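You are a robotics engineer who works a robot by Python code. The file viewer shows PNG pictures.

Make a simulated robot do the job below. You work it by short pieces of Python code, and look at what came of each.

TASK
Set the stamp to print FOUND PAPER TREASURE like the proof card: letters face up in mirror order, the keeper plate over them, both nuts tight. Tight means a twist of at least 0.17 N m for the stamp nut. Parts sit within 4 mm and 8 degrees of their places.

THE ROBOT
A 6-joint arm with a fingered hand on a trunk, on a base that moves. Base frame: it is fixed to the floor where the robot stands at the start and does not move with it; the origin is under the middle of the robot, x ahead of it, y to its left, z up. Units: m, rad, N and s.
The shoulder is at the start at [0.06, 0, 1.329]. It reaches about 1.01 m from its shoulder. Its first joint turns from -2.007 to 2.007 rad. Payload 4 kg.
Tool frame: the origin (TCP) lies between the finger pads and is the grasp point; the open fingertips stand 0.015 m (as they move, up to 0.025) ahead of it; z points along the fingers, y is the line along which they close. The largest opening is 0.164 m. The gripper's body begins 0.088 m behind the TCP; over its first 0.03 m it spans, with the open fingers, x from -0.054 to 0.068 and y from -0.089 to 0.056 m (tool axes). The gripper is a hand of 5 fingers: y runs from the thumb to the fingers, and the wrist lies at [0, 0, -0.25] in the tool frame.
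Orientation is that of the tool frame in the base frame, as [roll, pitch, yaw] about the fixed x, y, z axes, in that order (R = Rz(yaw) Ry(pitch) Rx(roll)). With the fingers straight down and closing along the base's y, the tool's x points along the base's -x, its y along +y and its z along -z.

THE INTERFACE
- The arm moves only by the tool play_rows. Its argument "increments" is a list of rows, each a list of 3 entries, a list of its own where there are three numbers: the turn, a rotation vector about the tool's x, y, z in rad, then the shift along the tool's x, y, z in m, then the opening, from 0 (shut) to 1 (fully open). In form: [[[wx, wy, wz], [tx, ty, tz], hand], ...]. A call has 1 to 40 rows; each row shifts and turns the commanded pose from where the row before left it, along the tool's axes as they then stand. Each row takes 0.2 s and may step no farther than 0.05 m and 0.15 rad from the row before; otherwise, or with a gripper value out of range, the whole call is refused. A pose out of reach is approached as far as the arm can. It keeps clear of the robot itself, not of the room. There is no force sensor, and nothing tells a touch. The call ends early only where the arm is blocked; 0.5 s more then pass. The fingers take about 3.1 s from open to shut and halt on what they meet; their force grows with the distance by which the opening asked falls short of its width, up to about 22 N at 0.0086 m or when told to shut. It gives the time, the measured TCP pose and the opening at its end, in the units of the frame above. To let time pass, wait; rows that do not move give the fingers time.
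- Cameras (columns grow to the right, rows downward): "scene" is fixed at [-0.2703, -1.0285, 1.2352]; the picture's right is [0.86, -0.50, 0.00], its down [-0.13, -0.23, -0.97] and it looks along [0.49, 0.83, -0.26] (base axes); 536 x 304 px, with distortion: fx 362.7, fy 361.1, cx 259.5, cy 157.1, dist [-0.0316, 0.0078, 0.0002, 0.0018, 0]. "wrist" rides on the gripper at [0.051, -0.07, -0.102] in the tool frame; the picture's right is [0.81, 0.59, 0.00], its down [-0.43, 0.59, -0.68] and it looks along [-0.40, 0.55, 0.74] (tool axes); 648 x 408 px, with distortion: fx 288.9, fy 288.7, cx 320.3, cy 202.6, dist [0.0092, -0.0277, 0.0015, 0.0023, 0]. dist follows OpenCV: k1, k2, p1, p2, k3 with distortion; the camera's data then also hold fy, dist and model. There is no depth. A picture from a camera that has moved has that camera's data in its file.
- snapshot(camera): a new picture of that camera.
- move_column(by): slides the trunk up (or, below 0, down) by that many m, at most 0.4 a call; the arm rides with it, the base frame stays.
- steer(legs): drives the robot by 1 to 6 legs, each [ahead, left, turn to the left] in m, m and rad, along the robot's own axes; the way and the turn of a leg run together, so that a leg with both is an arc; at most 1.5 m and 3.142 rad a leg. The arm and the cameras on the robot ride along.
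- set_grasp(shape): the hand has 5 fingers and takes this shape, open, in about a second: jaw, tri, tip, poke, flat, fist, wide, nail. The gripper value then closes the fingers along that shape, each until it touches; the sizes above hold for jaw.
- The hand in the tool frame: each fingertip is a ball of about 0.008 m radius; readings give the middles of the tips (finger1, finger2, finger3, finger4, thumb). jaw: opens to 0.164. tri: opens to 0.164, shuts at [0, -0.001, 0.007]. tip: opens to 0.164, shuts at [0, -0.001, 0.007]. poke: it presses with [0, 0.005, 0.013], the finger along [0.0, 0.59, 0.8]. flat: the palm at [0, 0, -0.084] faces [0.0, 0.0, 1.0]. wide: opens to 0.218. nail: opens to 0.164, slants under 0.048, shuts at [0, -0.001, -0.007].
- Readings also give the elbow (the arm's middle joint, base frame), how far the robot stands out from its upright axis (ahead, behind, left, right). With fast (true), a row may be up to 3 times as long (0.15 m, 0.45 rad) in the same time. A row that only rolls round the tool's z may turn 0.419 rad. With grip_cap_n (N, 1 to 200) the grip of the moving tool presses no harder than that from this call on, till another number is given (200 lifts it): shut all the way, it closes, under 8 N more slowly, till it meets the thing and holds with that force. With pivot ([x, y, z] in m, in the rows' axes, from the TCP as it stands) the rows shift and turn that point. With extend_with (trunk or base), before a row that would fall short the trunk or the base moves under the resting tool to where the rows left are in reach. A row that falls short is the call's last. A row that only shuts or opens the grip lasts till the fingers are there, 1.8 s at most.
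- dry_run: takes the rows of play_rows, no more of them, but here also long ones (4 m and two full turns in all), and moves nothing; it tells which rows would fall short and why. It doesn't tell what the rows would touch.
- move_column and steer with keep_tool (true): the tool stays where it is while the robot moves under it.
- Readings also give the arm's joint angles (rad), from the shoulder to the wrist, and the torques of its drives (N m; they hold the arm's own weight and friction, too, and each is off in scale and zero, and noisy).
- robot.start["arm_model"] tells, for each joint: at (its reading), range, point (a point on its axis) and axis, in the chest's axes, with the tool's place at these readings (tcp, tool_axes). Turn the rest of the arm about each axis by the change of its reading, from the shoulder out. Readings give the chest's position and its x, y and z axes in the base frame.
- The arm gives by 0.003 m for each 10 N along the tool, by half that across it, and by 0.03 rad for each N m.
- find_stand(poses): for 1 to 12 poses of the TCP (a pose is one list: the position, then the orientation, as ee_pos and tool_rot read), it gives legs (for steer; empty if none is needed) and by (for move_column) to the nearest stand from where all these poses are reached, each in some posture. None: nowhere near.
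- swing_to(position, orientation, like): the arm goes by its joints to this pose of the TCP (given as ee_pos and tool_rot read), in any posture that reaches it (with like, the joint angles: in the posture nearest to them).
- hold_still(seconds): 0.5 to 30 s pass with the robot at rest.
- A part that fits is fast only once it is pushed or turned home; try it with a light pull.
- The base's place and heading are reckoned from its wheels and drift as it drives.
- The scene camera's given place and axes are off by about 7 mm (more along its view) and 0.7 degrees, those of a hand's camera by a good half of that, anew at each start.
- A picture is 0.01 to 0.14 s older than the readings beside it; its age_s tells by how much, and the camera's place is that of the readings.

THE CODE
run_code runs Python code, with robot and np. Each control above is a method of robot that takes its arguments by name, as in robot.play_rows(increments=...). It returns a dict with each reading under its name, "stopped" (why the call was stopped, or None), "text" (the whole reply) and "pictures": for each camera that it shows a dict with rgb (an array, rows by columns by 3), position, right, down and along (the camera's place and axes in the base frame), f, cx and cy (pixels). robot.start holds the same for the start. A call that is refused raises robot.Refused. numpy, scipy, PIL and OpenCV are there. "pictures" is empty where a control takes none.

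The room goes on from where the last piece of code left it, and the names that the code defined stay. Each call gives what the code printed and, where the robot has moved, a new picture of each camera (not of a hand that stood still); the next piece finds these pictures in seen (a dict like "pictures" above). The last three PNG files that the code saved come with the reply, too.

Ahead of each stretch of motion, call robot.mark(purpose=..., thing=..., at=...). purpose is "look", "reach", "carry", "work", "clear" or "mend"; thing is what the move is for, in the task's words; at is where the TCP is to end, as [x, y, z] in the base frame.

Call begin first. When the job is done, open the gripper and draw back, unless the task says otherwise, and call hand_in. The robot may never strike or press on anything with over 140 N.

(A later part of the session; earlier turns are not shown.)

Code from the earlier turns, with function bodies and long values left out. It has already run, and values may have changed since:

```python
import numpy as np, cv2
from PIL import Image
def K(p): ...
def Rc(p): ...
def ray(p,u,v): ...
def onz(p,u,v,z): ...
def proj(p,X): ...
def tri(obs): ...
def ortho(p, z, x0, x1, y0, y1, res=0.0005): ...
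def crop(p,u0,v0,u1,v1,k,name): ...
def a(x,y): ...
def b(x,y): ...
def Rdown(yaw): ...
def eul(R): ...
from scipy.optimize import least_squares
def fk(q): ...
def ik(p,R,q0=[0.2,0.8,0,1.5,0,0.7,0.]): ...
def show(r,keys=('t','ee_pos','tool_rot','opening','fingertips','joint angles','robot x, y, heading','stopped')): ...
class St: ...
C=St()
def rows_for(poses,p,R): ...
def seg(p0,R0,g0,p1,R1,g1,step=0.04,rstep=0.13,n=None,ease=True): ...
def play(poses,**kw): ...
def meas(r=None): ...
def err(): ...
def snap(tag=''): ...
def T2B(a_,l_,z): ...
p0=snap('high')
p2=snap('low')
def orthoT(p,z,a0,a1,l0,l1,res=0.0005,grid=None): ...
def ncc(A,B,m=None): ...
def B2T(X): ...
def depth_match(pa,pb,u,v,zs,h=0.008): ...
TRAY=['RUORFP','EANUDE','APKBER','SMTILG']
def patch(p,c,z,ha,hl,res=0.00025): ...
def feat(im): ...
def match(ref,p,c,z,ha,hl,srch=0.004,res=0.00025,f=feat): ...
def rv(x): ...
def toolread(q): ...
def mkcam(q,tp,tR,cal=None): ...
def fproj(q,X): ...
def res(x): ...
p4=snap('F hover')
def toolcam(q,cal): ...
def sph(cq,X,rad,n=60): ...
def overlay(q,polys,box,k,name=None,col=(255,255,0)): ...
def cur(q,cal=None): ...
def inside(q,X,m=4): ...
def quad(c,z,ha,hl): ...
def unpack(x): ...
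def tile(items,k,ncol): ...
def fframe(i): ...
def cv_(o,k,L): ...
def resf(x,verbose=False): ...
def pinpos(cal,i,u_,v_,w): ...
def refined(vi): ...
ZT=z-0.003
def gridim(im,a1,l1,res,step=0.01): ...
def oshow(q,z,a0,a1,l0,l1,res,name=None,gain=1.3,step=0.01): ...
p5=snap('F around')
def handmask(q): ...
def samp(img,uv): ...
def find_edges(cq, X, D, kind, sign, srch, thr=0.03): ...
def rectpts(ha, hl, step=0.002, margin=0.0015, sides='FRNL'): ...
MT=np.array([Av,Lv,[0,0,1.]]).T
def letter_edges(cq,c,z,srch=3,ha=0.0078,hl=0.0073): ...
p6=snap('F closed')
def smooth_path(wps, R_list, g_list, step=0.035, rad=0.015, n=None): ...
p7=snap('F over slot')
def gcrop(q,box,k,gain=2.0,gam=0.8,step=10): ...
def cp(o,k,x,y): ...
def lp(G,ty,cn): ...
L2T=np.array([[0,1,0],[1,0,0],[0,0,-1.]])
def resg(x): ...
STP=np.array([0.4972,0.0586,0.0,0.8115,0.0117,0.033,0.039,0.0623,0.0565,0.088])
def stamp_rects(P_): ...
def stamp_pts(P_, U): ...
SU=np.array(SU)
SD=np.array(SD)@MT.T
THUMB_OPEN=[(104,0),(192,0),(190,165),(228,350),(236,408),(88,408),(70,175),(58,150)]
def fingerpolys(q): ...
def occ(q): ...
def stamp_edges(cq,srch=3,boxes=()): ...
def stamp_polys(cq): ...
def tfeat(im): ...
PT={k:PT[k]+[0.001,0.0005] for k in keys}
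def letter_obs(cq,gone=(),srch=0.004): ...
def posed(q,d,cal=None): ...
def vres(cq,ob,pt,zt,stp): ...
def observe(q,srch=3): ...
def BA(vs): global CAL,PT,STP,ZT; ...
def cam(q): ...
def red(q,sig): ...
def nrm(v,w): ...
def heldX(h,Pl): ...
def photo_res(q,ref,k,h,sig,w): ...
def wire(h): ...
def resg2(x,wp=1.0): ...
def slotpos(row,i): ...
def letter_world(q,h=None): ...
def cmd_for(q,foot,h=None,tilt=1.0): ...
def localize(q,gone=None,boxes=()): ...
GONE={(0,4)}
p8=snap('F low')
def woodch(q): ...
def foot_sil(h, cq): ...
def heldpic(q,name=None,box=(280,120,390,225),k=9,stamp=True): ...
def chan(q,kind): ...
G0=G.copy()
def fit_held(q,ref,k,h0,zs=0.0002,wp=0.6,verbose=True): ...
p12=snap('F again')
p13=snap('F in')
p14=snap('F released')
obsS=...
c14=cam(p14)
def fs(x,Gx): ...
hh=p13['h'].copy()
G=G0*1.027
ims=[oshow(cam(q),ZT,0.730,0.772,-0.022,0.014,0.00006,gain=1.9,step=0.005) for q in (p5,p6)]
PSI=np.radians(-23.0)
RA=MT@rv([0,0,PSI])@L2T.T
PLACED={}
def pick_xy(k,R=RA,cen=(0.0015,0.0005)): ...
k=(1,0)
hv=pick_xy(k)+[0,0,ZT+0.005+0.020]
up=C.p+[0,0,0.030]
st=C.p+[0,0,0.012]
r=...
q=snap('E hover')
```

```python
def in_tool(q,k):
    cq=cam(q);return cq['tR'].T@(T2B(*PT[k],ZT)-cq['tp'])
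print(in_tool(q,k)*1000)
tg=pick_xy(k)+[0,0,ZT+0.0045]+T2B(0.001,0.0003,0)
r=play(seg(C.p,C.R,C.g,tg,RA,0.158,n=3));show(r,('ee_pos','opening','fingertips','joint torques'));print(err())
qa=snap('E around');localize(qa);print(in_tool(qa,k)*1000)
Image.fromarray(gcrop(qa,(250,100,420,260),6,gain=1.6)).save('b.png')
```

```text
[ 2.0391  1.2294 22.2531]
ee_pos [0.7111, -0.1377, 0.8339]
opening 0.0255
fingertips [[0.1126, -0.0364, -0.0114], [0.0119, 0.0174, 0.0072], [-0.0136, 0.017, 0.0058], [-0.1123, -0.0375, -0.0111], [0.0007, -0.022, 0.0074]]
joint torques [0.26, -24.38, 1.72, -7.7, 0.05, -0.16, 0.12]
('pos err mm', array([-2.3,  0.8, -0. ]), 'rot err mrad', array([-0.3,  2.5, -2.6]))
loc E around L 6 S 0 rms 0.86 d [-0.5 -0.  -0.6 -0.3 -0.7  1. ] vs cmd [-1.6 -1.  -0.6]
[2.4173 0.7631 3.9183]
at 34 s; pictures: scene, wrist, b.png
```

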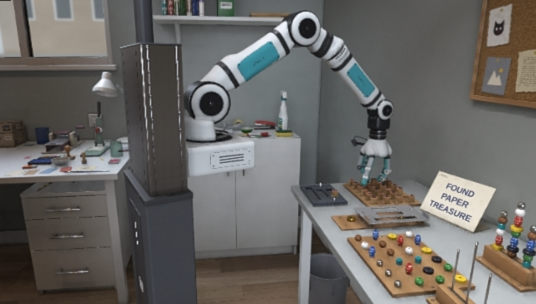

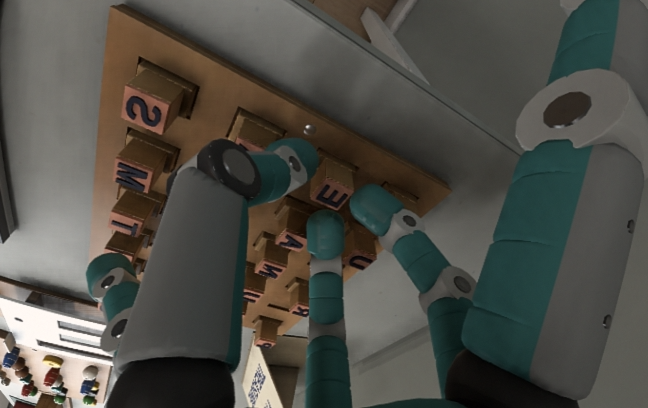

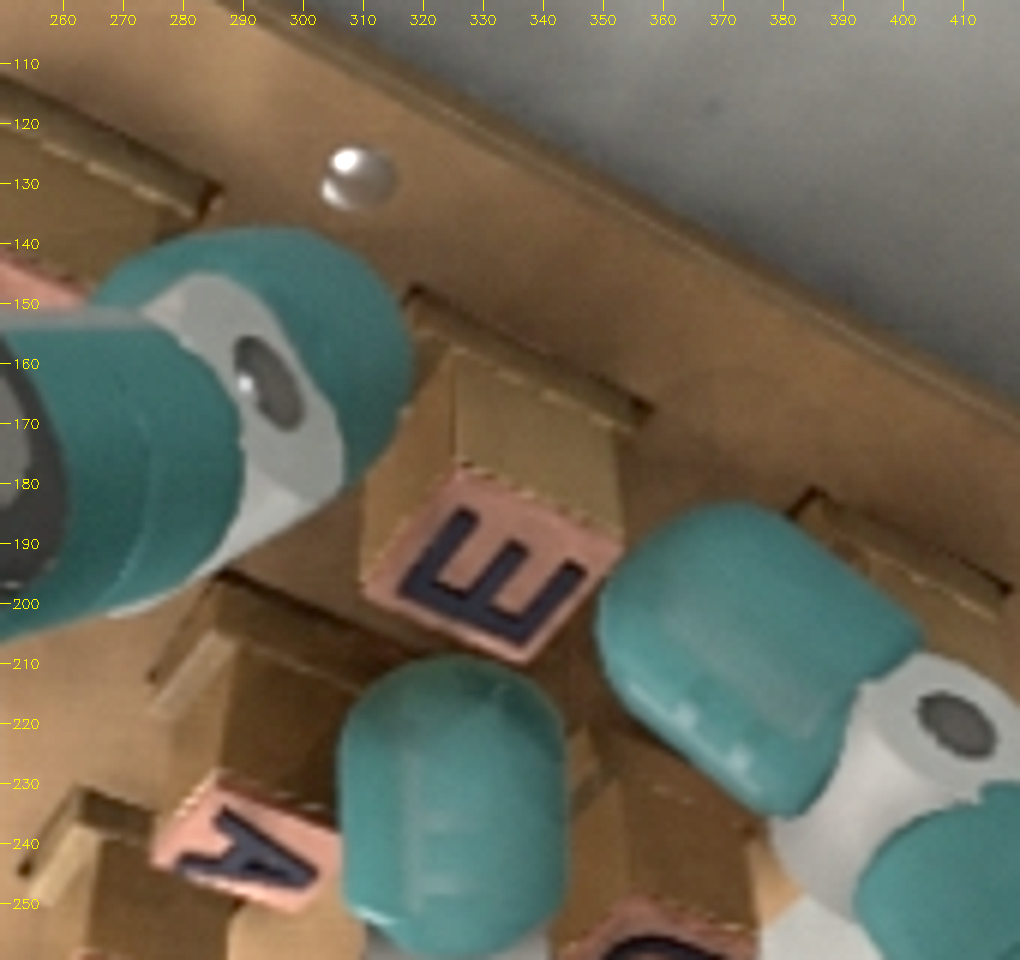

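```python
GG=0.075
def nominal_cmd(foot,h,off=(0.001,0.0005,-0.001)):
    tRd=MT@rv([0,0,STP[2]])@rv(h[3:]).T@L2T.T
    return MT@(np.array(foot)+off)-tRd@heldX(h,[0,0,-G[6]])[0],tRd
def boxes():
    out=[]
    for (k_,a_,l_) in PLACED.values():
        zt=STP[3]-0.0068+G[6]
        out.append(np.array([T2B(a_+i*0.008,l_+j*0.0076,zt) for i in(-1,1) for j in(-1,1)]+[T2B(a_+i*0.011,l_+j*0.0076,STP[3]-0.006) for i in(-1,1) for j in(-1,1)]))
    return out
def carry(k,row,i,qa,side=-1,loff=0.008,psi=None):
    psi=PSI if psi is None else psi
    h0=np.r_[in_tool(qa,k),0,0,-psi];sp=slotpos(row,i)
    hv,Rh=nominal_cmd([sp[0],sp[1]+side*loff,STP[3]+0.005],h0)
    robot.mark(purpose='reach',thing='letter '+TRAY[k[0]][k[1]],at=[float(x) for x in C.p])
    r=play([(C.p,C.R,GG)]);print('closed',r['opening'],r['fingertips'])
    GONE.add(k)
    robot.mark(purpose='carry',thing='letter '+TRAY[k[0]][k[1]],at=[float(x) for x in hv+T2B(0,-side*loff,-0.009)])
    st=C.p+[0,0,0.010];zc=ZT+0.0045+0.038
    r=play([(C.p+[0,0,0.003],C.R,GG),(st,C.R,GG)]+smooth_path([st,np.r_[st[:2],zc],np.r_[hv[:2],zc],hv],(C.R,Rh),(GG,GG),rad=0.008))
    print('carried',r['t'],r['opening'],r['fingertips'],r['joint torques'])
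    q=snap(TRAY[k[0]][k[1]]+' hover');localize(q,boxes=boxes());fit_held(q,qa,k,h0);print(letter_world(q),sp)
    return q
qh=carry(k,2,7,qa);heldpic(qh,'a.png')
```

```text
closed 0.0153 [[0.105, -0.0351, -0.0043], [0.0083, 0.0127, 0.0055], [-0.0073, 0.0116, 0.0052], [-0.1045, -0.0339, -0.004], [0.0006, -0.0134, 0.0064]]
carried 38.1 0.0149 [[0.0937, -0.0305, 0.0028], [0.0084, 0.0113, 0.0071], [-0.0073, 0.0116, 0.0052], [-0.0933, -0.0307, 0.0025], [0.0006, -0.0134, 0.0064]] [0.4, -13.88, 1.79, -5.11, 0.13, -0.15, 0.13]
loc E hover L 0 S 12 rms 0.38 d [ 0.4 -0.1  1.2 -0.1 -0.3  0. ] vs cmd [-2.2  0.5  1.3]
held [2.1 0.6 4. ] [-2.4  2.8 23.1] photo 0.27 edges 18 0.49 off [0.2 0.2] scale 1.019
(array([0.4612, 0.1041, 0.8163]), array([-2.0218,  3.3691, -0.1068])) [0.464  0.1122]
at 38 s; pictures: scene, wrist, a.png
```

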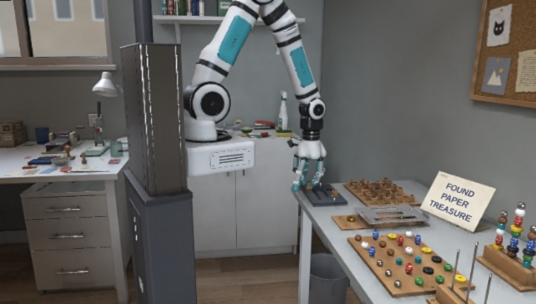

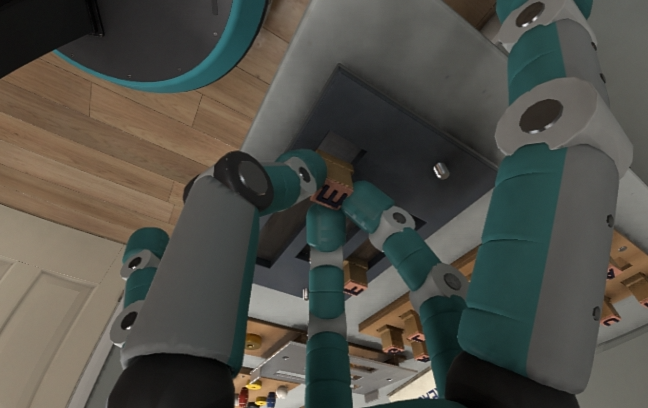

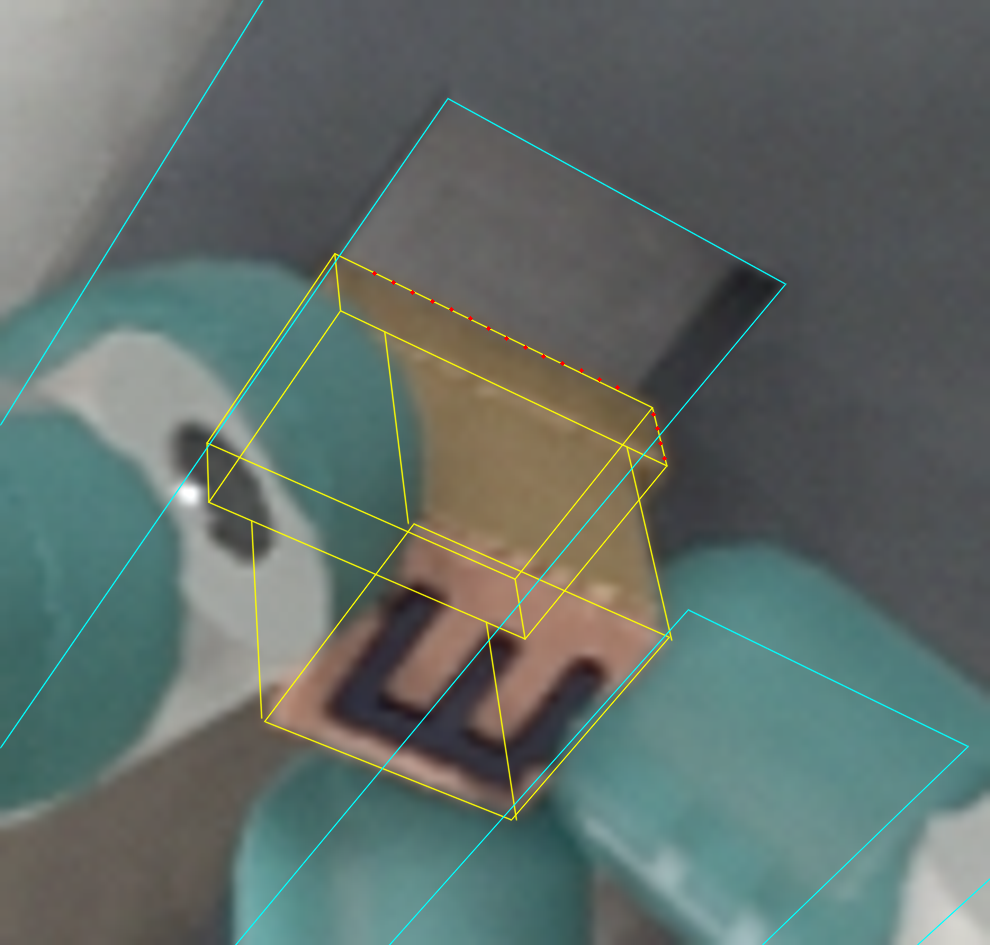

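```python
def stamppic(q,box,k,name=None):
    qq=dict(q,rgb=(255*np.clip(q['rgb']*1.6/255,0,1)**0.7).astype(np.uint8))
    im=overlay(qq,[],box,k)
    cq=cam(q);idx,e,n=q['ob']['S']
    for p_ in e: cv2.circle(im,tuple(((p_-box[:2]+.5)*k-.5).round().astype(int).tolist()),2,(255,0,0),-1)
    for p_ in fproj(cq,stamp_pts(STP,SU)):
        if abs(p_).max()<1000: cv2.circle(im,tuple(((p_-box[:2]+.5)*k-.5).round().astype(int).tolist()),1,(0,255,255),-1)
    if name: Image.fromarray(im).save(name)
    return im
stamppic(qh,(230,40,510,310),4,'a.png')
```

```text
at 38 s; pictures: a.png
```

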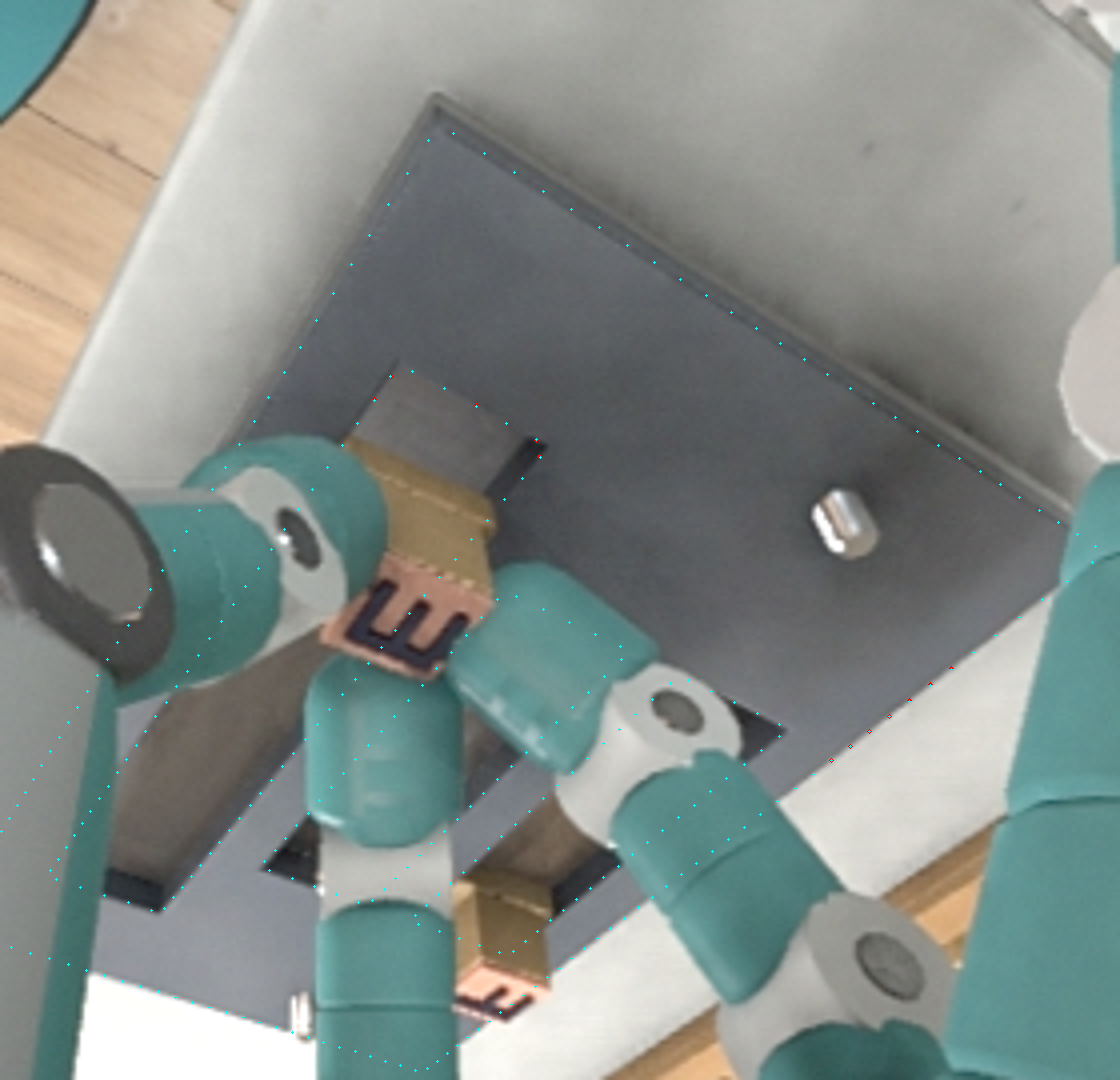

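```python
def fingerpolys(q):
    if q['rd']['opening']>0.12: return [THUMB_OPEN,[(470,0),(648,0),(648,408),(440,408),(462,220),(510,130),(545,60)],[(305,278),(345,278),(352,408),(300,408)]]
    th_=[(325,150),(300,140),(262,150),(236,148),(215,150),(185,180),(182,205),(120,345),(95,408),(245,408),(262,222),(322,192)]
    if q['rd']['opening']>0.018: th_=[(320,150),(295,134),(255,145),(225,134),(195,145),(160,180),(160,215),(112,345),(95,408),(240,408),(252,212),(315,182)]
    return [th_,[(305,200),(348,200),(352,408),(300,408)],[(342,185),(372,180),(424,210),(450,258),(478,275),(480,408),(425,408),(405,290),(366,238),(342,215)],
      [(478,0),(648,0),(648,408),(440,408),(470,240),(490,160),(484,130),(500,90)],[(85,250),(125,225),(180,220),(150,350),(90,370)],[(316,146),(360,165),(360,197),(340,216),(308,204),(312,170)]]
def stamp_edges(cq,srch=3,boxes=()):
    X=stamp_pts(STP,SU);c=(X-cq['position'])@Rc(cq);v=(c[:,2]>0.03)&(np.hypot(c[:,0],c[:,1])<1.35*c[:,2])
    idx=np.where(v)[0]
    if len(idx)==0: return idx,np.zeros((0,2)),np.zeros((0,2))
    nin=np.cross(SD[idx],[0,0,1.]);fc=((cq['position']-X[idx])*nin).sum(1);outer=SU[idx,0]==3
    sign=np.where(outer,np.where(fc>0,-1,1),np.where(fc>0.01,-1,0))
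    e,n,ok,g=find_edges(cq,X[idx],SD[idx],'lum',sign,srch,thr=0.025)
    ok&=samp(occ(cq),e)<0.05
    ok&=np.where(outer&(fc<0),g>0.03,g>0.05)
    ok&=~(outer&(fc<0.005)&(fc>-0.02))
    if len(boxes):
        m=np.zeros((408,648),np.uint8)
        for B_ in boxes:
            if (((B_-cq['position'])@Rc(cq))[:,2]>0.03).all(): cv2.fillConvexPoly(m,cv2.convexHull(np.clip(fproj(cq,B_),-2000,2000).round().astype(np.int32)),1)
        ok&=samp(cv2.dilate(m,np.ones((7,7),np.uint8)).astype(np.float32),e)<0.05
    return idx[ok],e[ok],n[ok]
localize(qh,boxes=boxes());print(letter_world(qh))
def move_foot(q,target,n=2,yawfix=True):
    foot,ang=letter_world(q);d=MT@(np.array(target)-foot)
    dy=STP[2]-np.radians(ang[2]);Rn=C.R
    if yawfix and abs(dy)>np.radians(0.8):
        Rz=rv([0,0,dy]);Rn=Rz@C.R;lev=MT@foot-cam(q)['tp'];d=d-(Rz@lev-lev)
    return q['cmd'][0]+d,Rn
def look_held(tag,qa,k,h0):
    q=snap(tag);localize(q,boxes=boxes());fit_held(q,qa,k,h0);f_,an=letter_world(q);print('  foot',f_,'ang',an.round(1),'torques',C.last['joint torques'][:4]);return q
sp=slotpos(2,7)
tg,Rn=move_foot(qh,[sp[0],sp[1]-0.005,STP[3]+0.0018]);print(B2T(tg-C.p)*1000)
r=play(seg(C.p,C.R,GG,tg,Rn,GG,n=2))
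h1=qh['h'].copy();qr=look_held('E rim',qa,k,h1);print(sp);heldpic(qr,'a.png')
```

```text
loc E hover L 0 S 89 rms 0.71 d [0.6 0.3 1.2 0.1 0.6 0.2] vs cmd [-2.2  0.9  1.3]
(array([0.4612, 0.1046, 0.8164]), array([-2.0318,  3.4224, -0.0949]))
[ 2.8405  2.6586 -3.509 ]
loc E rim L 0 S 94 rms 0.89 d [0.  1.  1.3 0.3 1.2 0.3] vs cmd [-1.   0.3  1.8]
held [1.4 0.8 4. ] [ 0.   0.3 22.6] photo 0.23 edges 18 0.32 off [0.1 0.1] scale 1.026
  foot [0.4663 0.1067 0.8132] ang [-0.   0.5 -0.5] torques [0.08, -13.5, 1.79, -4.48]
[0.464  0.1122]
at 39 s; pictures: scene, wrist, a.png
```

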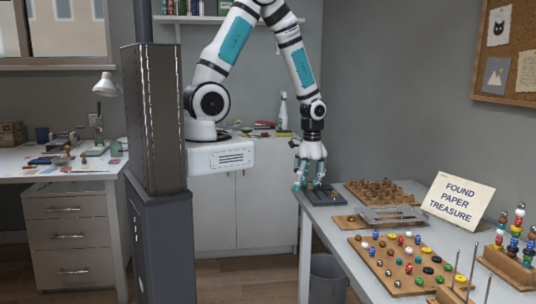

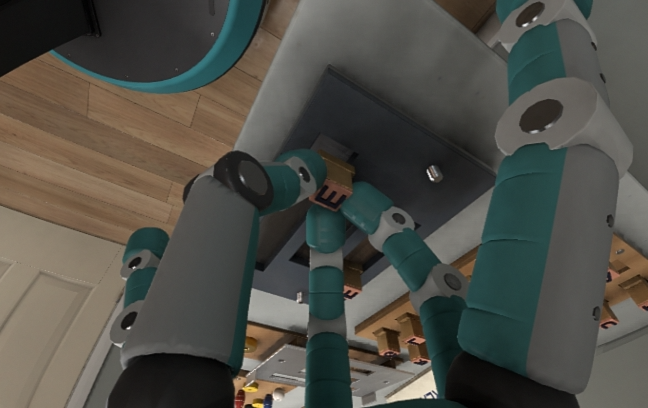

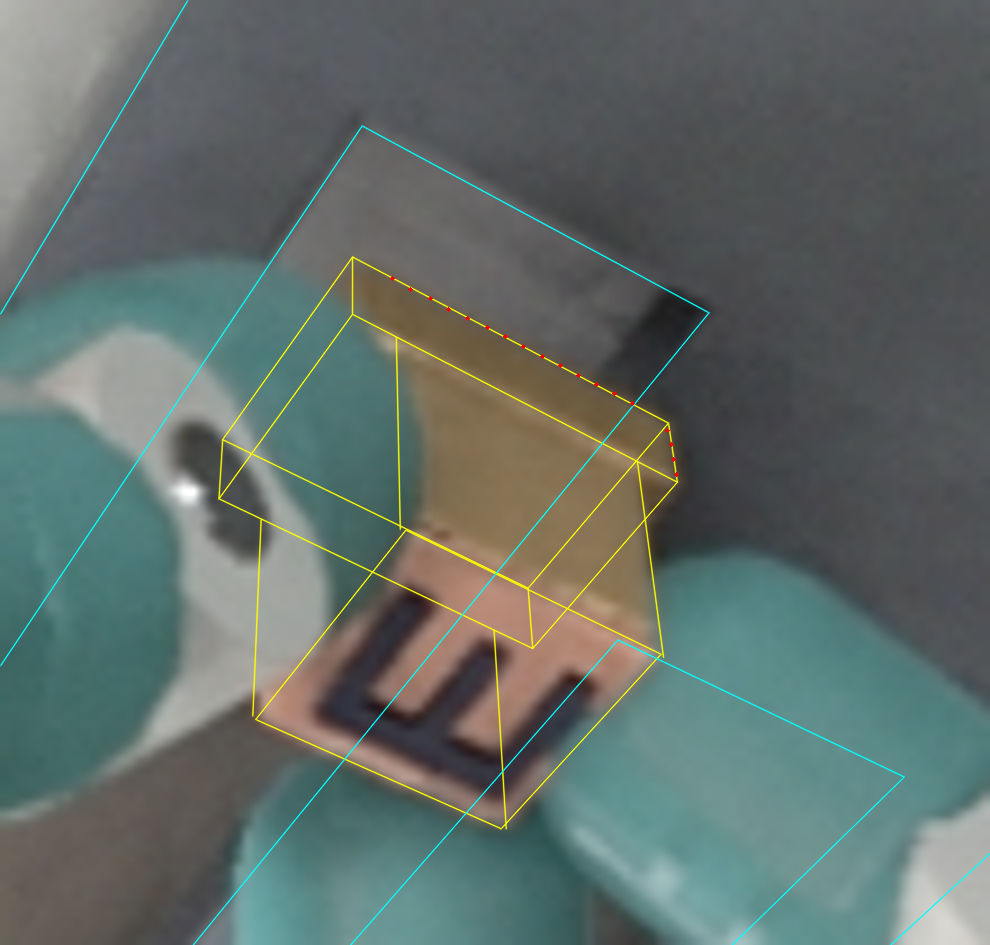

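```python
print(qh['rd']['fingertips'],qh['rd']['opening']);print(qr['rd']['fingertips'],qr['rd']['opening'])
r=robot.hold_still(seconds=0.5);C.last=r;print(r['fingertips'],r['opening'])
qr2=look_held('E rim2',qa,k,h1)
ims=[gcrop(q_,(280,130,400,240),5) for q_ in (qh,qr,qr2)]
Image.fromarray(np.hstack(ims)).save('a.png')
```

```text
[[0.0937, -0.0305, 0.0028], [0.0084, 0.0113, 0.0071], [-0.0073, 0.0116, 0.0052], [-0.0933, -0.0307, 0.0025], [0.0006, -0.0134, 0.0064]] 0.0149
[[0.0937, -0.0305, 0.0028], [0.0088, 0.012, 0.006], [-0.0073, 0.0116, 0.0052], [-0.0933, -0.0307, 0.0025], [0.0006, -0.0134, 0.0064]] 0.0161
[[0.0901, -0.0289, 0.0049], [0.0088, 0.012, 0.006], [-0.0073, 0.0116, 0.0052], [-0.0895, -0.0303, 0.0046], [0.0006, -0.0134, 0.0064]] 0.0157
loc E rim2 L 0 S 93 rms 0.84 d [0.  1.1 1.2 0.7 1.4 0.4] vs cmd [-1.   0.3  1.7]
held [1.4 0.9 4. ] [ 0.1  0.8 22.1] photo 0.21 edges 18 0.41 off [0.2 0. ] scale 1.023
  foot [0.4663 0.1067 0.8131] ang [ 0.1  0.9 -1.1] torques [0.0, -13.4, 1.77, -4.67]
at 39 s; pictures: scene, wrist, a.png
```

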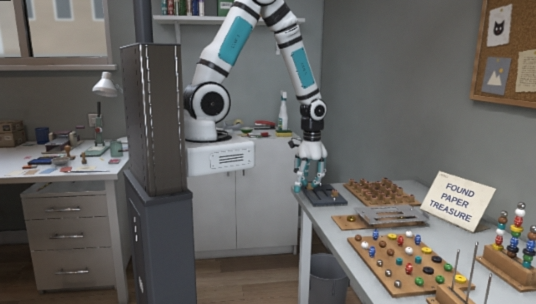

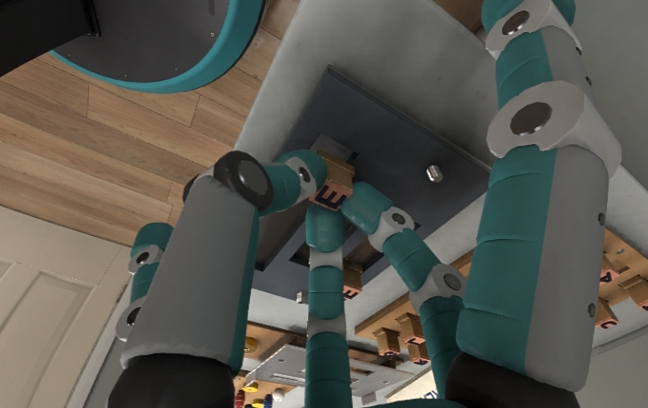

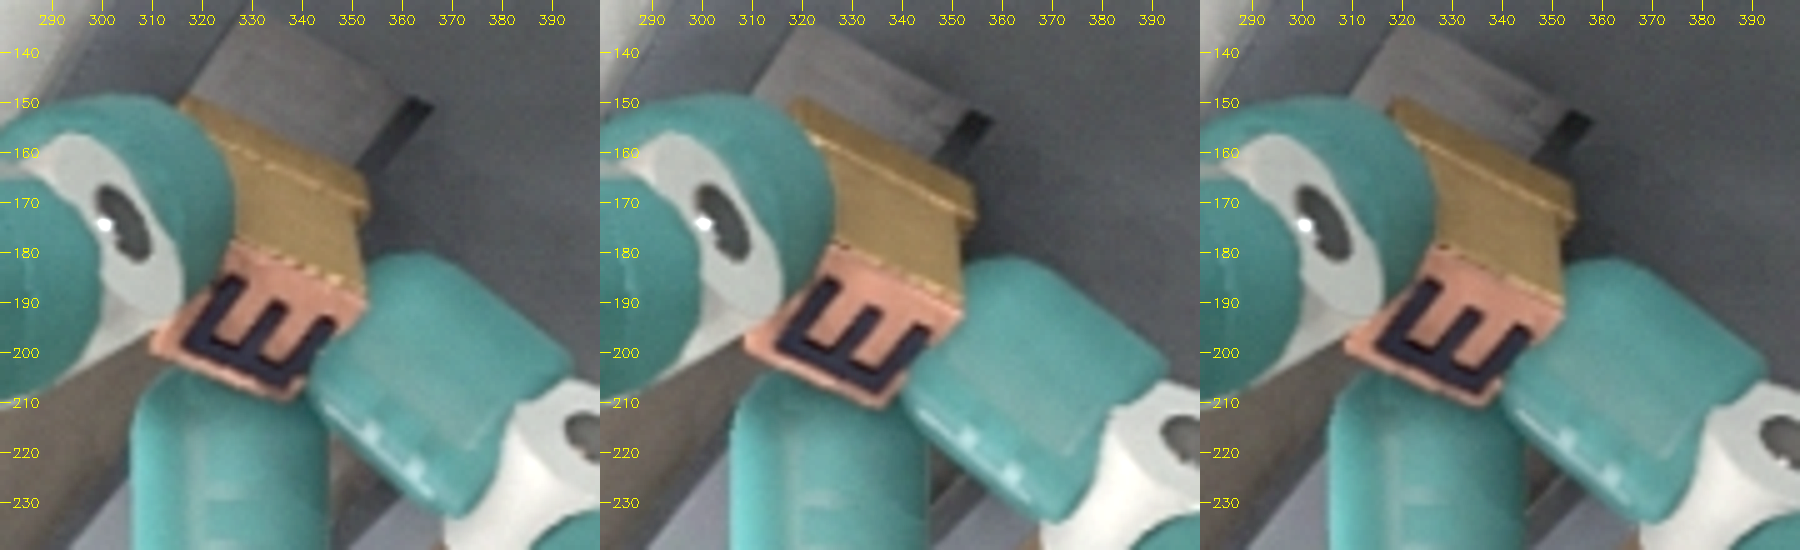

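```python
rows_=[]
for z_ in (0.8265,0.8285,0.8305):
    rows_.append(np.hstack([oshow(cam(q_),z_,0.517,0.545,0.012,0.044,0.00009,gain=1.9,step=0.005) for q_ in (p14,qh,qr2)]))
Image.fromarray(np.vstack(rows_)).save('a.png')
print([B2T(cam(q_)['position']) for q_ in (p14,qh)])
```

```text
[array([0.4683, 0.0971, 0.9258]), array([0.412 , 0.1803, 0.9421])]
at 39 s; pictures: a.png
```

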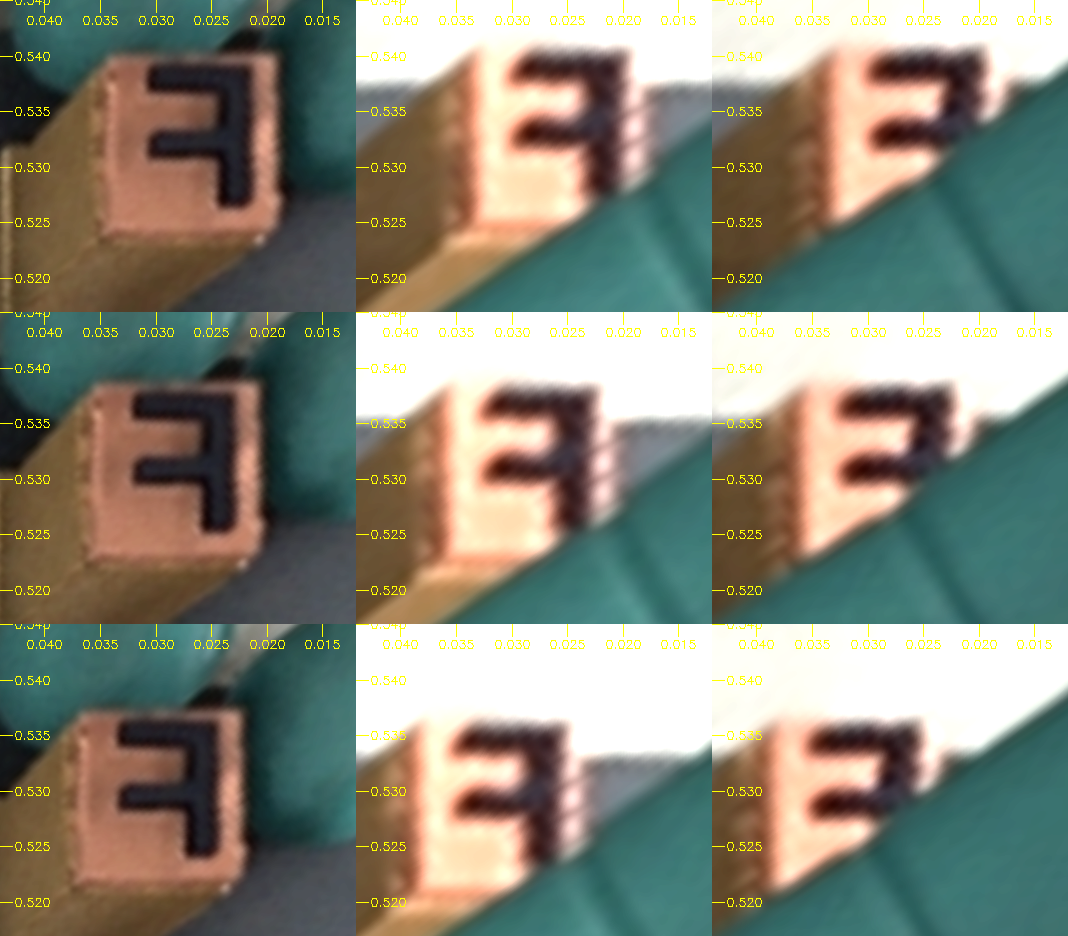

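```python
G=G0*1.012;G[6]=0.0242;print(G*1000);ZSEAT=0.8285
PLACED[0,0]=((0,4),0.5308,0.0282)
h0=np.r_[in_tool(qa,k),0,0,-PSI]
for q_ in (qh,qr2):
    fit_held(q_,qa,k,h0);print(letter_world(q_))
for q_,zz in ((p7,.0026),(p8,.0026),(p12,.0015),(p13,.0015)):
    hh=q_['h'].copy();hh[2]=zz;fit_held(q_,p5,(0,4),hh);print(q_['tag'],letter_world(q_))
heldpic(qh,'a.png')
```

```text
[ 7.7473  7.3997  7.9956  7.2792 16.8243 10.7701 24.2    12.3788  8.9052
 20.5465]
held [2.  0.9 4. ] [-3.3  1.  23.9] photo 0.23 edges 18 0.48 off [0.1 0.3] scale 1.009
(array([0.462 , 0.1039, 0.815 ]), array([-3.2382,  1.8253,  0.7893]))
held [1.3 1.1 4. ] [-0.8 -1.1 22.8] photo 0.19 edges 18 0.42 off [-0.   0.2] scale 1.013
(array([0.4671, 0.106 , 0.8118]), array([-1.1765, -0.7772, -0.2767]))
held [2.7 2.2 2.6] [-1.5  1.3 23.9] photo 0.24 edges 18 0.41 off [-0.1 -0.2] scale 1.029
F over slot (array([0.5326, 0.0283, 0.8244]), array([-1.5876,  1.4244, 23.9368]))
held [1.6 1.5 2.5] [-0.6 -4.  20.6] photo 0.21 edges 19 0.44 off [-0.1 -0.1] scale 1.028
F low (array([0.5333, 0.0268, 0.8093]), array([ 0.2039, -5.8689, -1.5883]))
held [2.2 0.7 1.4] [-0.3  0.  21.9] photo 0.19 edges 18 0.37 off [-0.  -0.3] scale 1.037
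F again (array([0.5315, 0.0298, 0.8135]), array([ 0.1941, -4.101 ,  1.63  ]))
held [2.2 1.8 1.4] [ 0.8  1.4 21.6] photo 0.2 edges 18 0.34 off [-0.1 -0.2] scale 1.033
F in (array([0.5315, 0.0287, 0.8061]), array([ 1.4303, -2.5474,  1.3845]))
at 39 s; pictures: a.png
```

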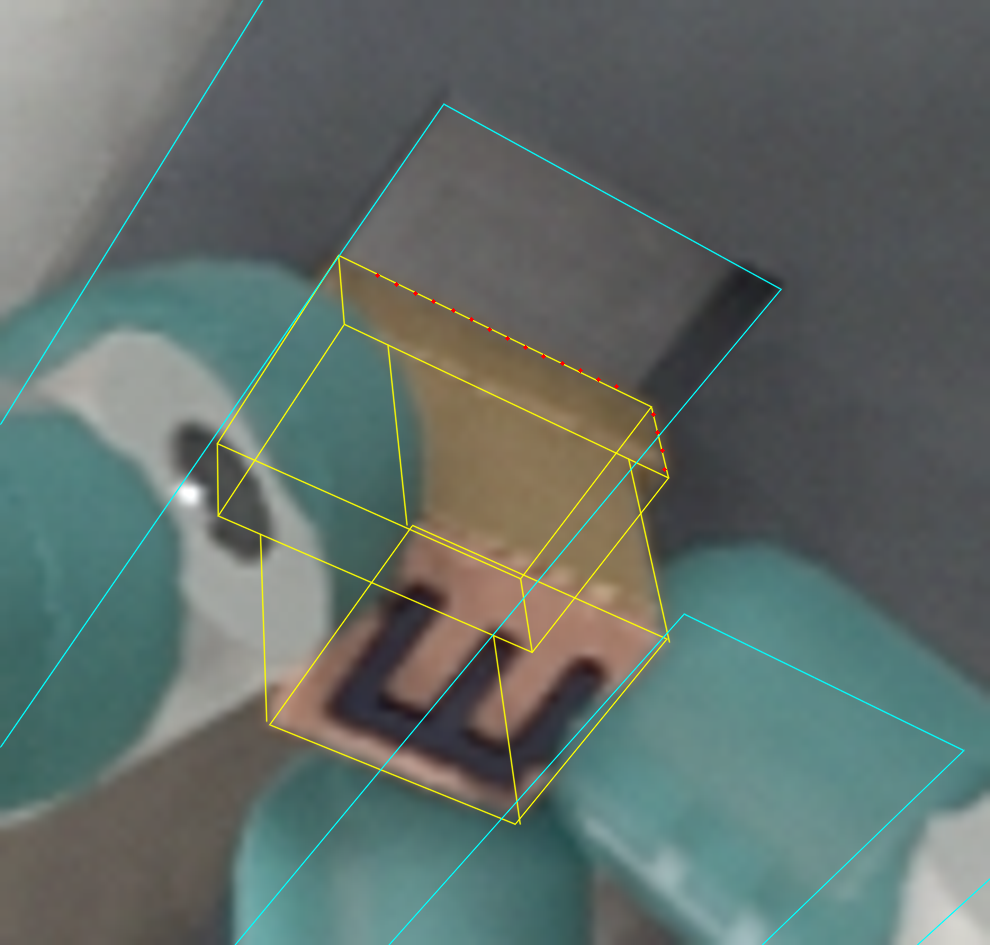

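```python
tg=C.p+T2B(-0.0021,0.001,0.0008)
r=play(seg(C.p,C.R,GG,tg,C.R,GG,n=1))
qr3=look_held('E rim3',qa,k,h0);print(sp);heldpic(qr3,'a.png')
```

```text
loc E rim3 L 0 S 85 rms 0.82 d [-0.4  1.1  0.1  0.9  0.9 -0.1] vs cmd [-1.2  0.7  1.3]
held [1.5 1.1 4. ] [-2.7 -0.6 22.3] photo 0.18 edges 18 0.49 off [0.  0.2] scale 1.007
  foot [0.4644 0.1069 0.8122] ang [-2.9  0.1 -0.8] torques [-0.07, -13.44, 1.74, -4.75]
[0.464  0.1122]
at 40 s; pictures: scene, wrist, a.png
```

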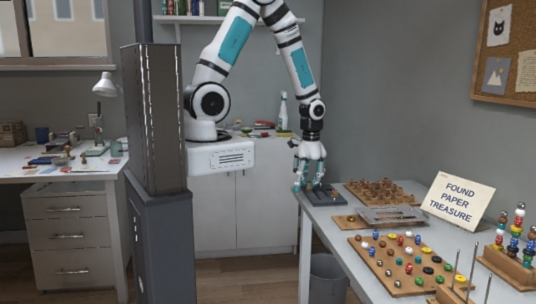

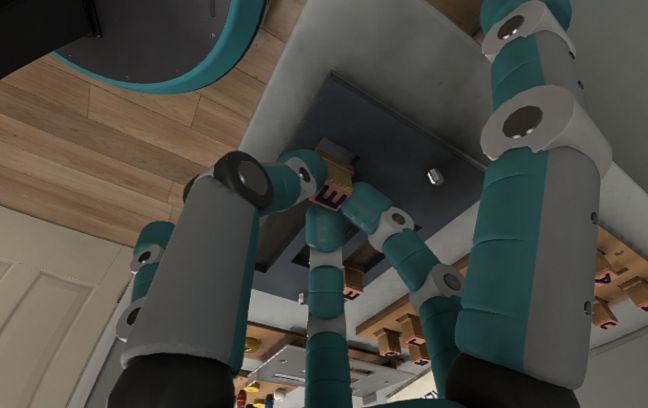

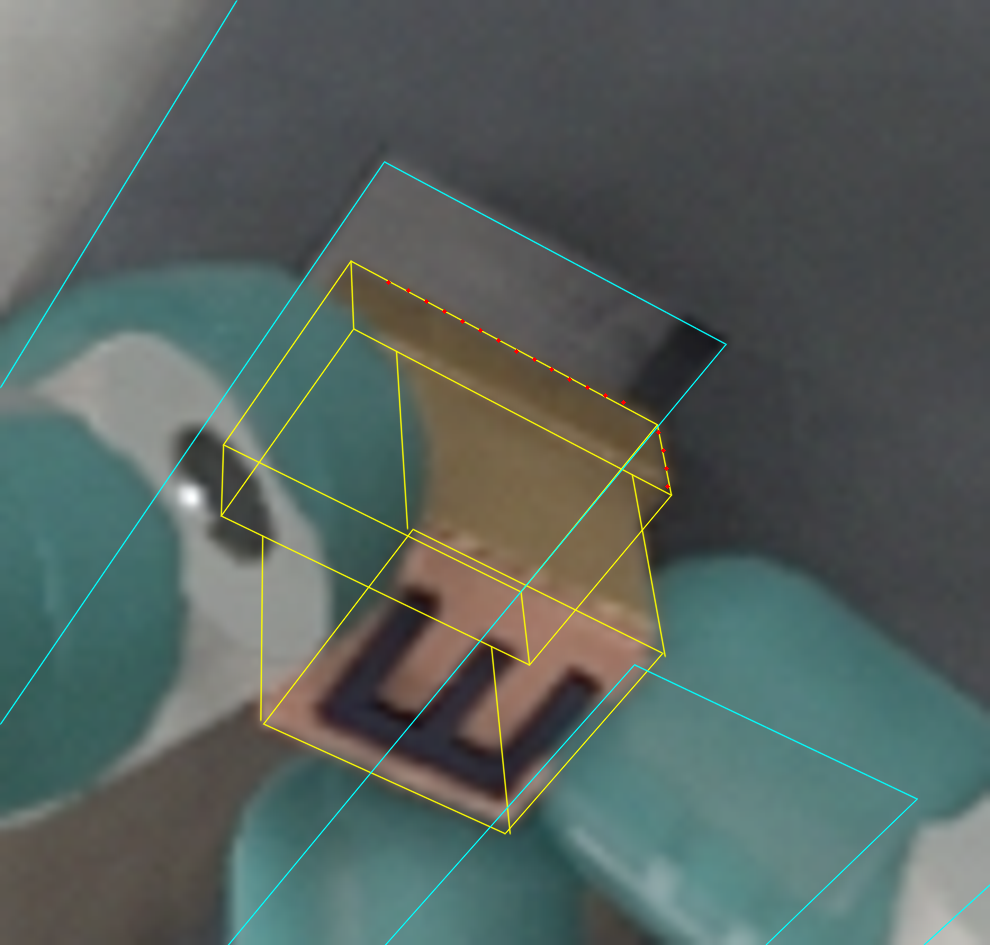

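```python
t1=C.p+T2B(-0.0004,0.0003,-0.003);t2=C.p+T2B(-0.0004,0.0054,-0.0055)
r=play(seg(C.p,C.R,GG,t1,C.R,GG,n=2)+seg(t1,C.R,GG,t2,C.R,GG,n=2))
qi=look_held('E in',qa,k,h0);print(sp);heldpic(qi,'a.png')
```

```text
loc E in L 0 S 91 rms 0.87 d [ 0.3  0.7  0.7 -1.   0.7 -0.6] vs cmd [-2.   0.4  1.8]
held [1.4 0.7 4.1] [-4.6 -4.7 23.5] photo 0.24 edges 18 0.86 off [-0.   0.6] scale 0.998
  foot [0.4645 0.1109 0.8072] ang [-5.6 -3.6  0.4] torques [0.21, -13.45, 1.78, -4.62]
[0.464  0.1122]
at 41 s; pictures: scene, wrist, a.png
```

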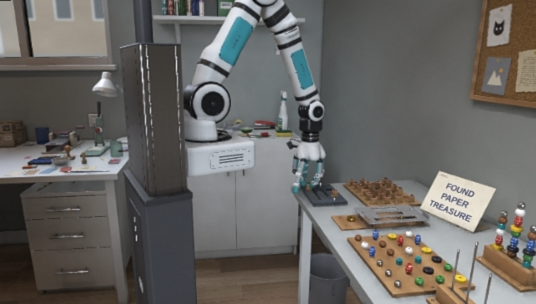

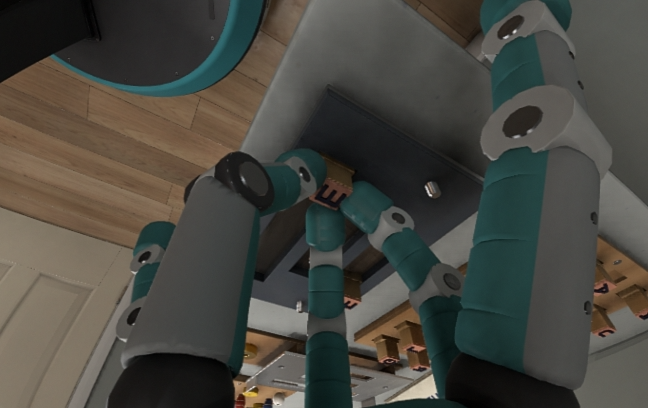

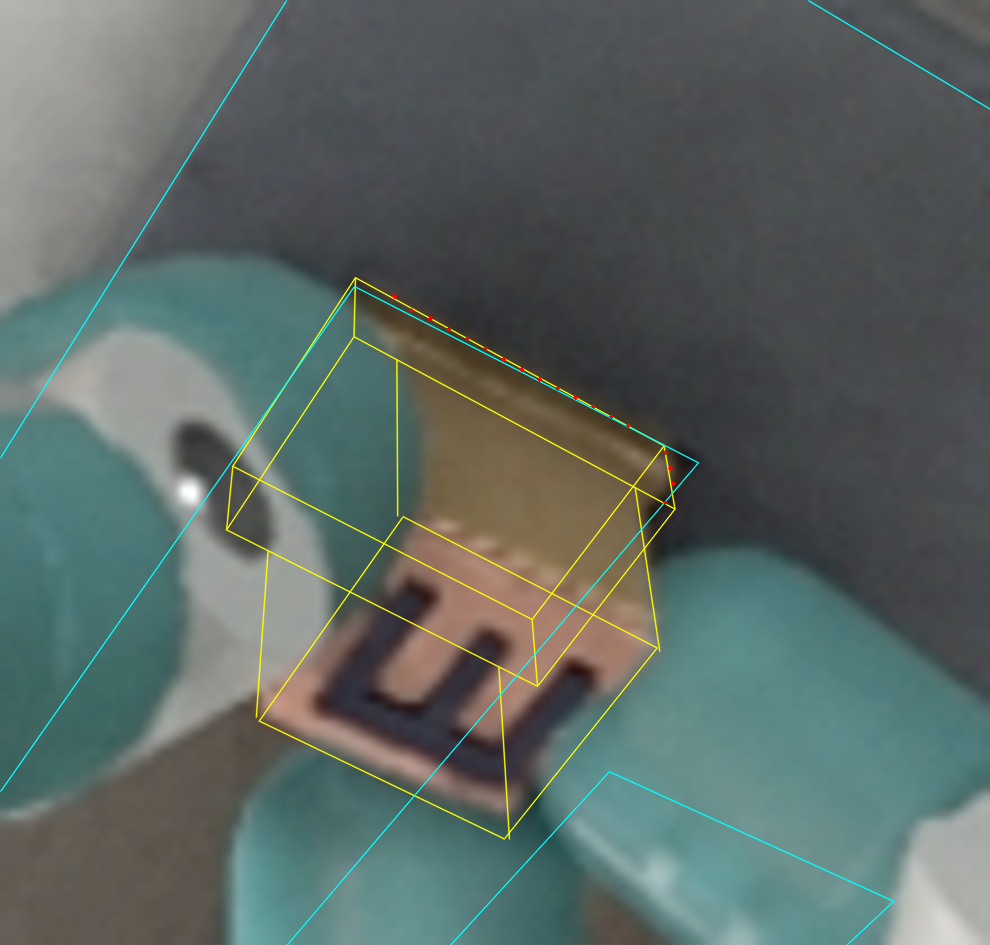

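```python
REF={(0,4):p5,k:qa}
def seated(q,k,c0,srch=0.004,z=None):
    z=ZSEAT if z is None else z
    ref=tfeat(patch(cam(REF[k]),PT[k],ZT,0.0066,0.0066));big=tfeat(patch(cam(q),c0,z,0.0066+srch,0.0066+srch));res_=0.00025
    ref=np.log(ref+15);big=np.log(big+15)
    m=cv2.matchTemplate(big,ref,cv2.TM_CCOEFF_NORMED);i,j=np.unravel_index(m.argmax(),m.shape)
    if i in(0,m.shape[0]-1) or j in (0,m.shape[1]-1): return np.array(c0),0.0
    di=(m[i-1,j]-m[i+1,j])/(2*(m[i-1,j]-2*m[i,j]+m[i+1,j]));dj=(m[i,j-1]-m[i,j+1])/(2*(m[i,j-1]-2*m[i,j]+m[i,j+1]));n=srch/res_
    return np.array([c0[0]-(i+di-n)*res_,c0[1]-(j+dj-n)*res_]),float(m[i,j])
def release(k,row,i,g=0.14):
    robot.mark(purpose='clear',thing='letter '+TRAY[k[0]][k[1]],at=[float(x) for x in C.p+[0,0,0.03]])
    r=play([(C.p,C.R,g)]);sp=slotpos(row,i);PLACED[row,i]=(k,sp[0],sp[1])
    q=snap('released');localize(q,boxes=boxes());c,sc_=seated(q,k,sp)
    print('released',r['opening'],'offset mm',((c-sp)*1000).round(1),'score',round(sc_,2))
    if sc_>0.7: PLACED[row,i]=(k,c[0],c[1])
    return q
ql=release(k,2,7)
Image.fromarray(gcrop(ql,(270,110,400,235),8)).save('b.png')
```

```text
loc released L 0 S 96 rms 0.81 d [ 0.3  0.5  0.5 -1.4  0.7 -2. ] vs cmd [-1.5  0.1  1.7]
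released 0.0222 offset mm [-0.2  1.6] score 0.97
at 43 s; pictures: scene, wrist, b.png
```

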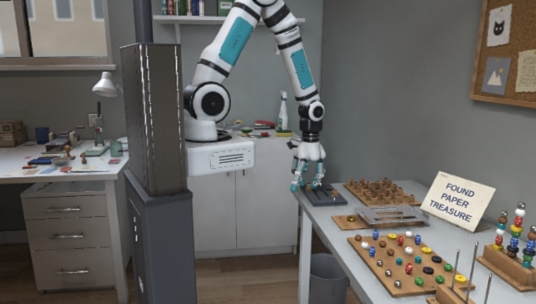

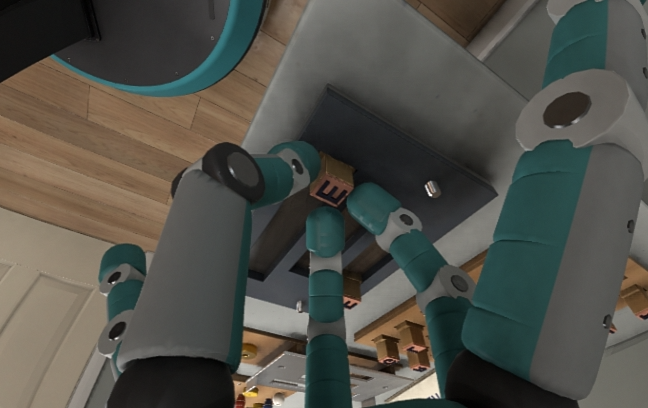

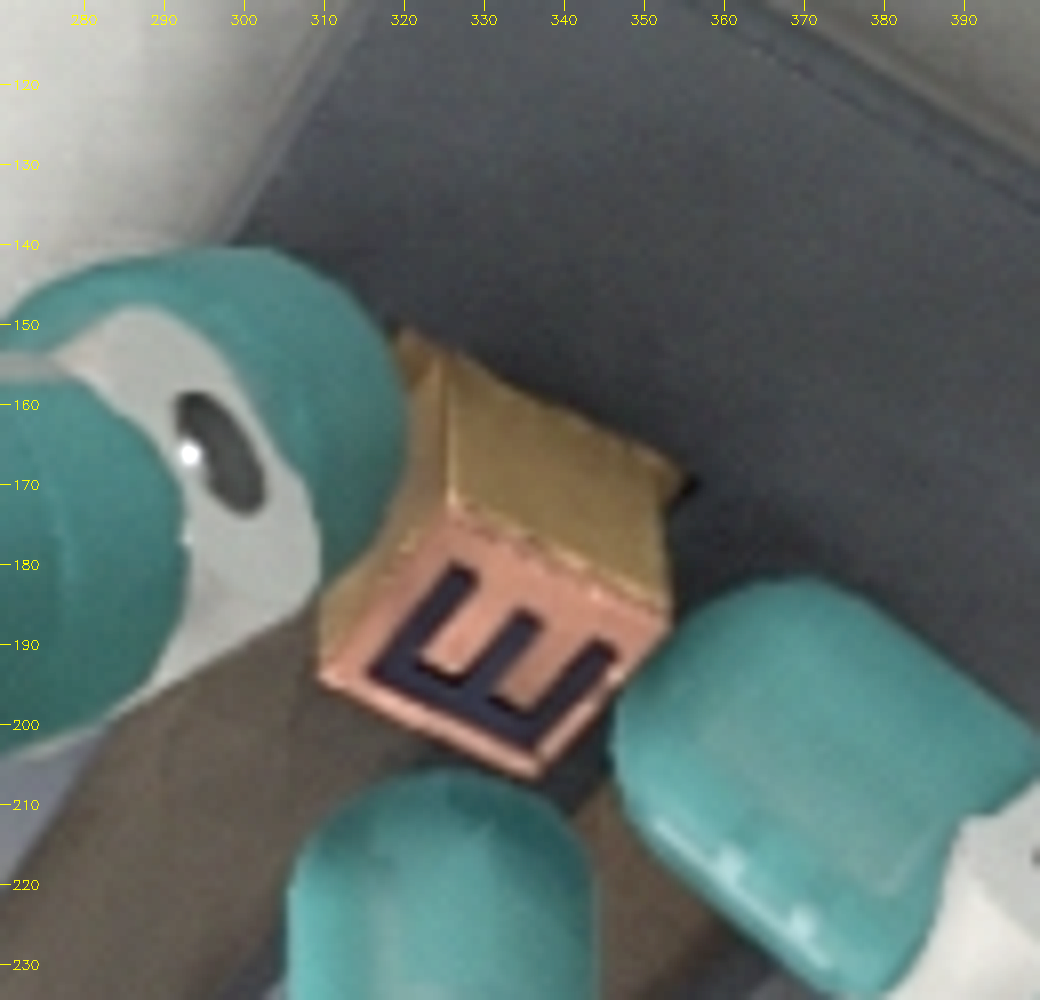

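```python
ims=[oshow(cam(q_),0.818,0.43,0.76,-0.30,-0.04,0.0005,gain=1.2,step=0.02) for q_ in (p0,p4,p5)]
Image.fromarray(np.hstack(ims)).save('a.png')
ims=[oshow(cam(q_),0.818,0.43,0.76,-0.30,-0.04,0.0005,gain=1.2,step=0.02) for q_ in (p2,p12,qh)]
Image.fromarray(np.hstack(ims)).save('b.png')
Image.fromarray(gcrop(p4,(0,10,200,260),4,gain=1.2,gam=1,step=20)).save('c.png')
```

```text
at 43 s; pictures: a.png, b.png, c.png
```

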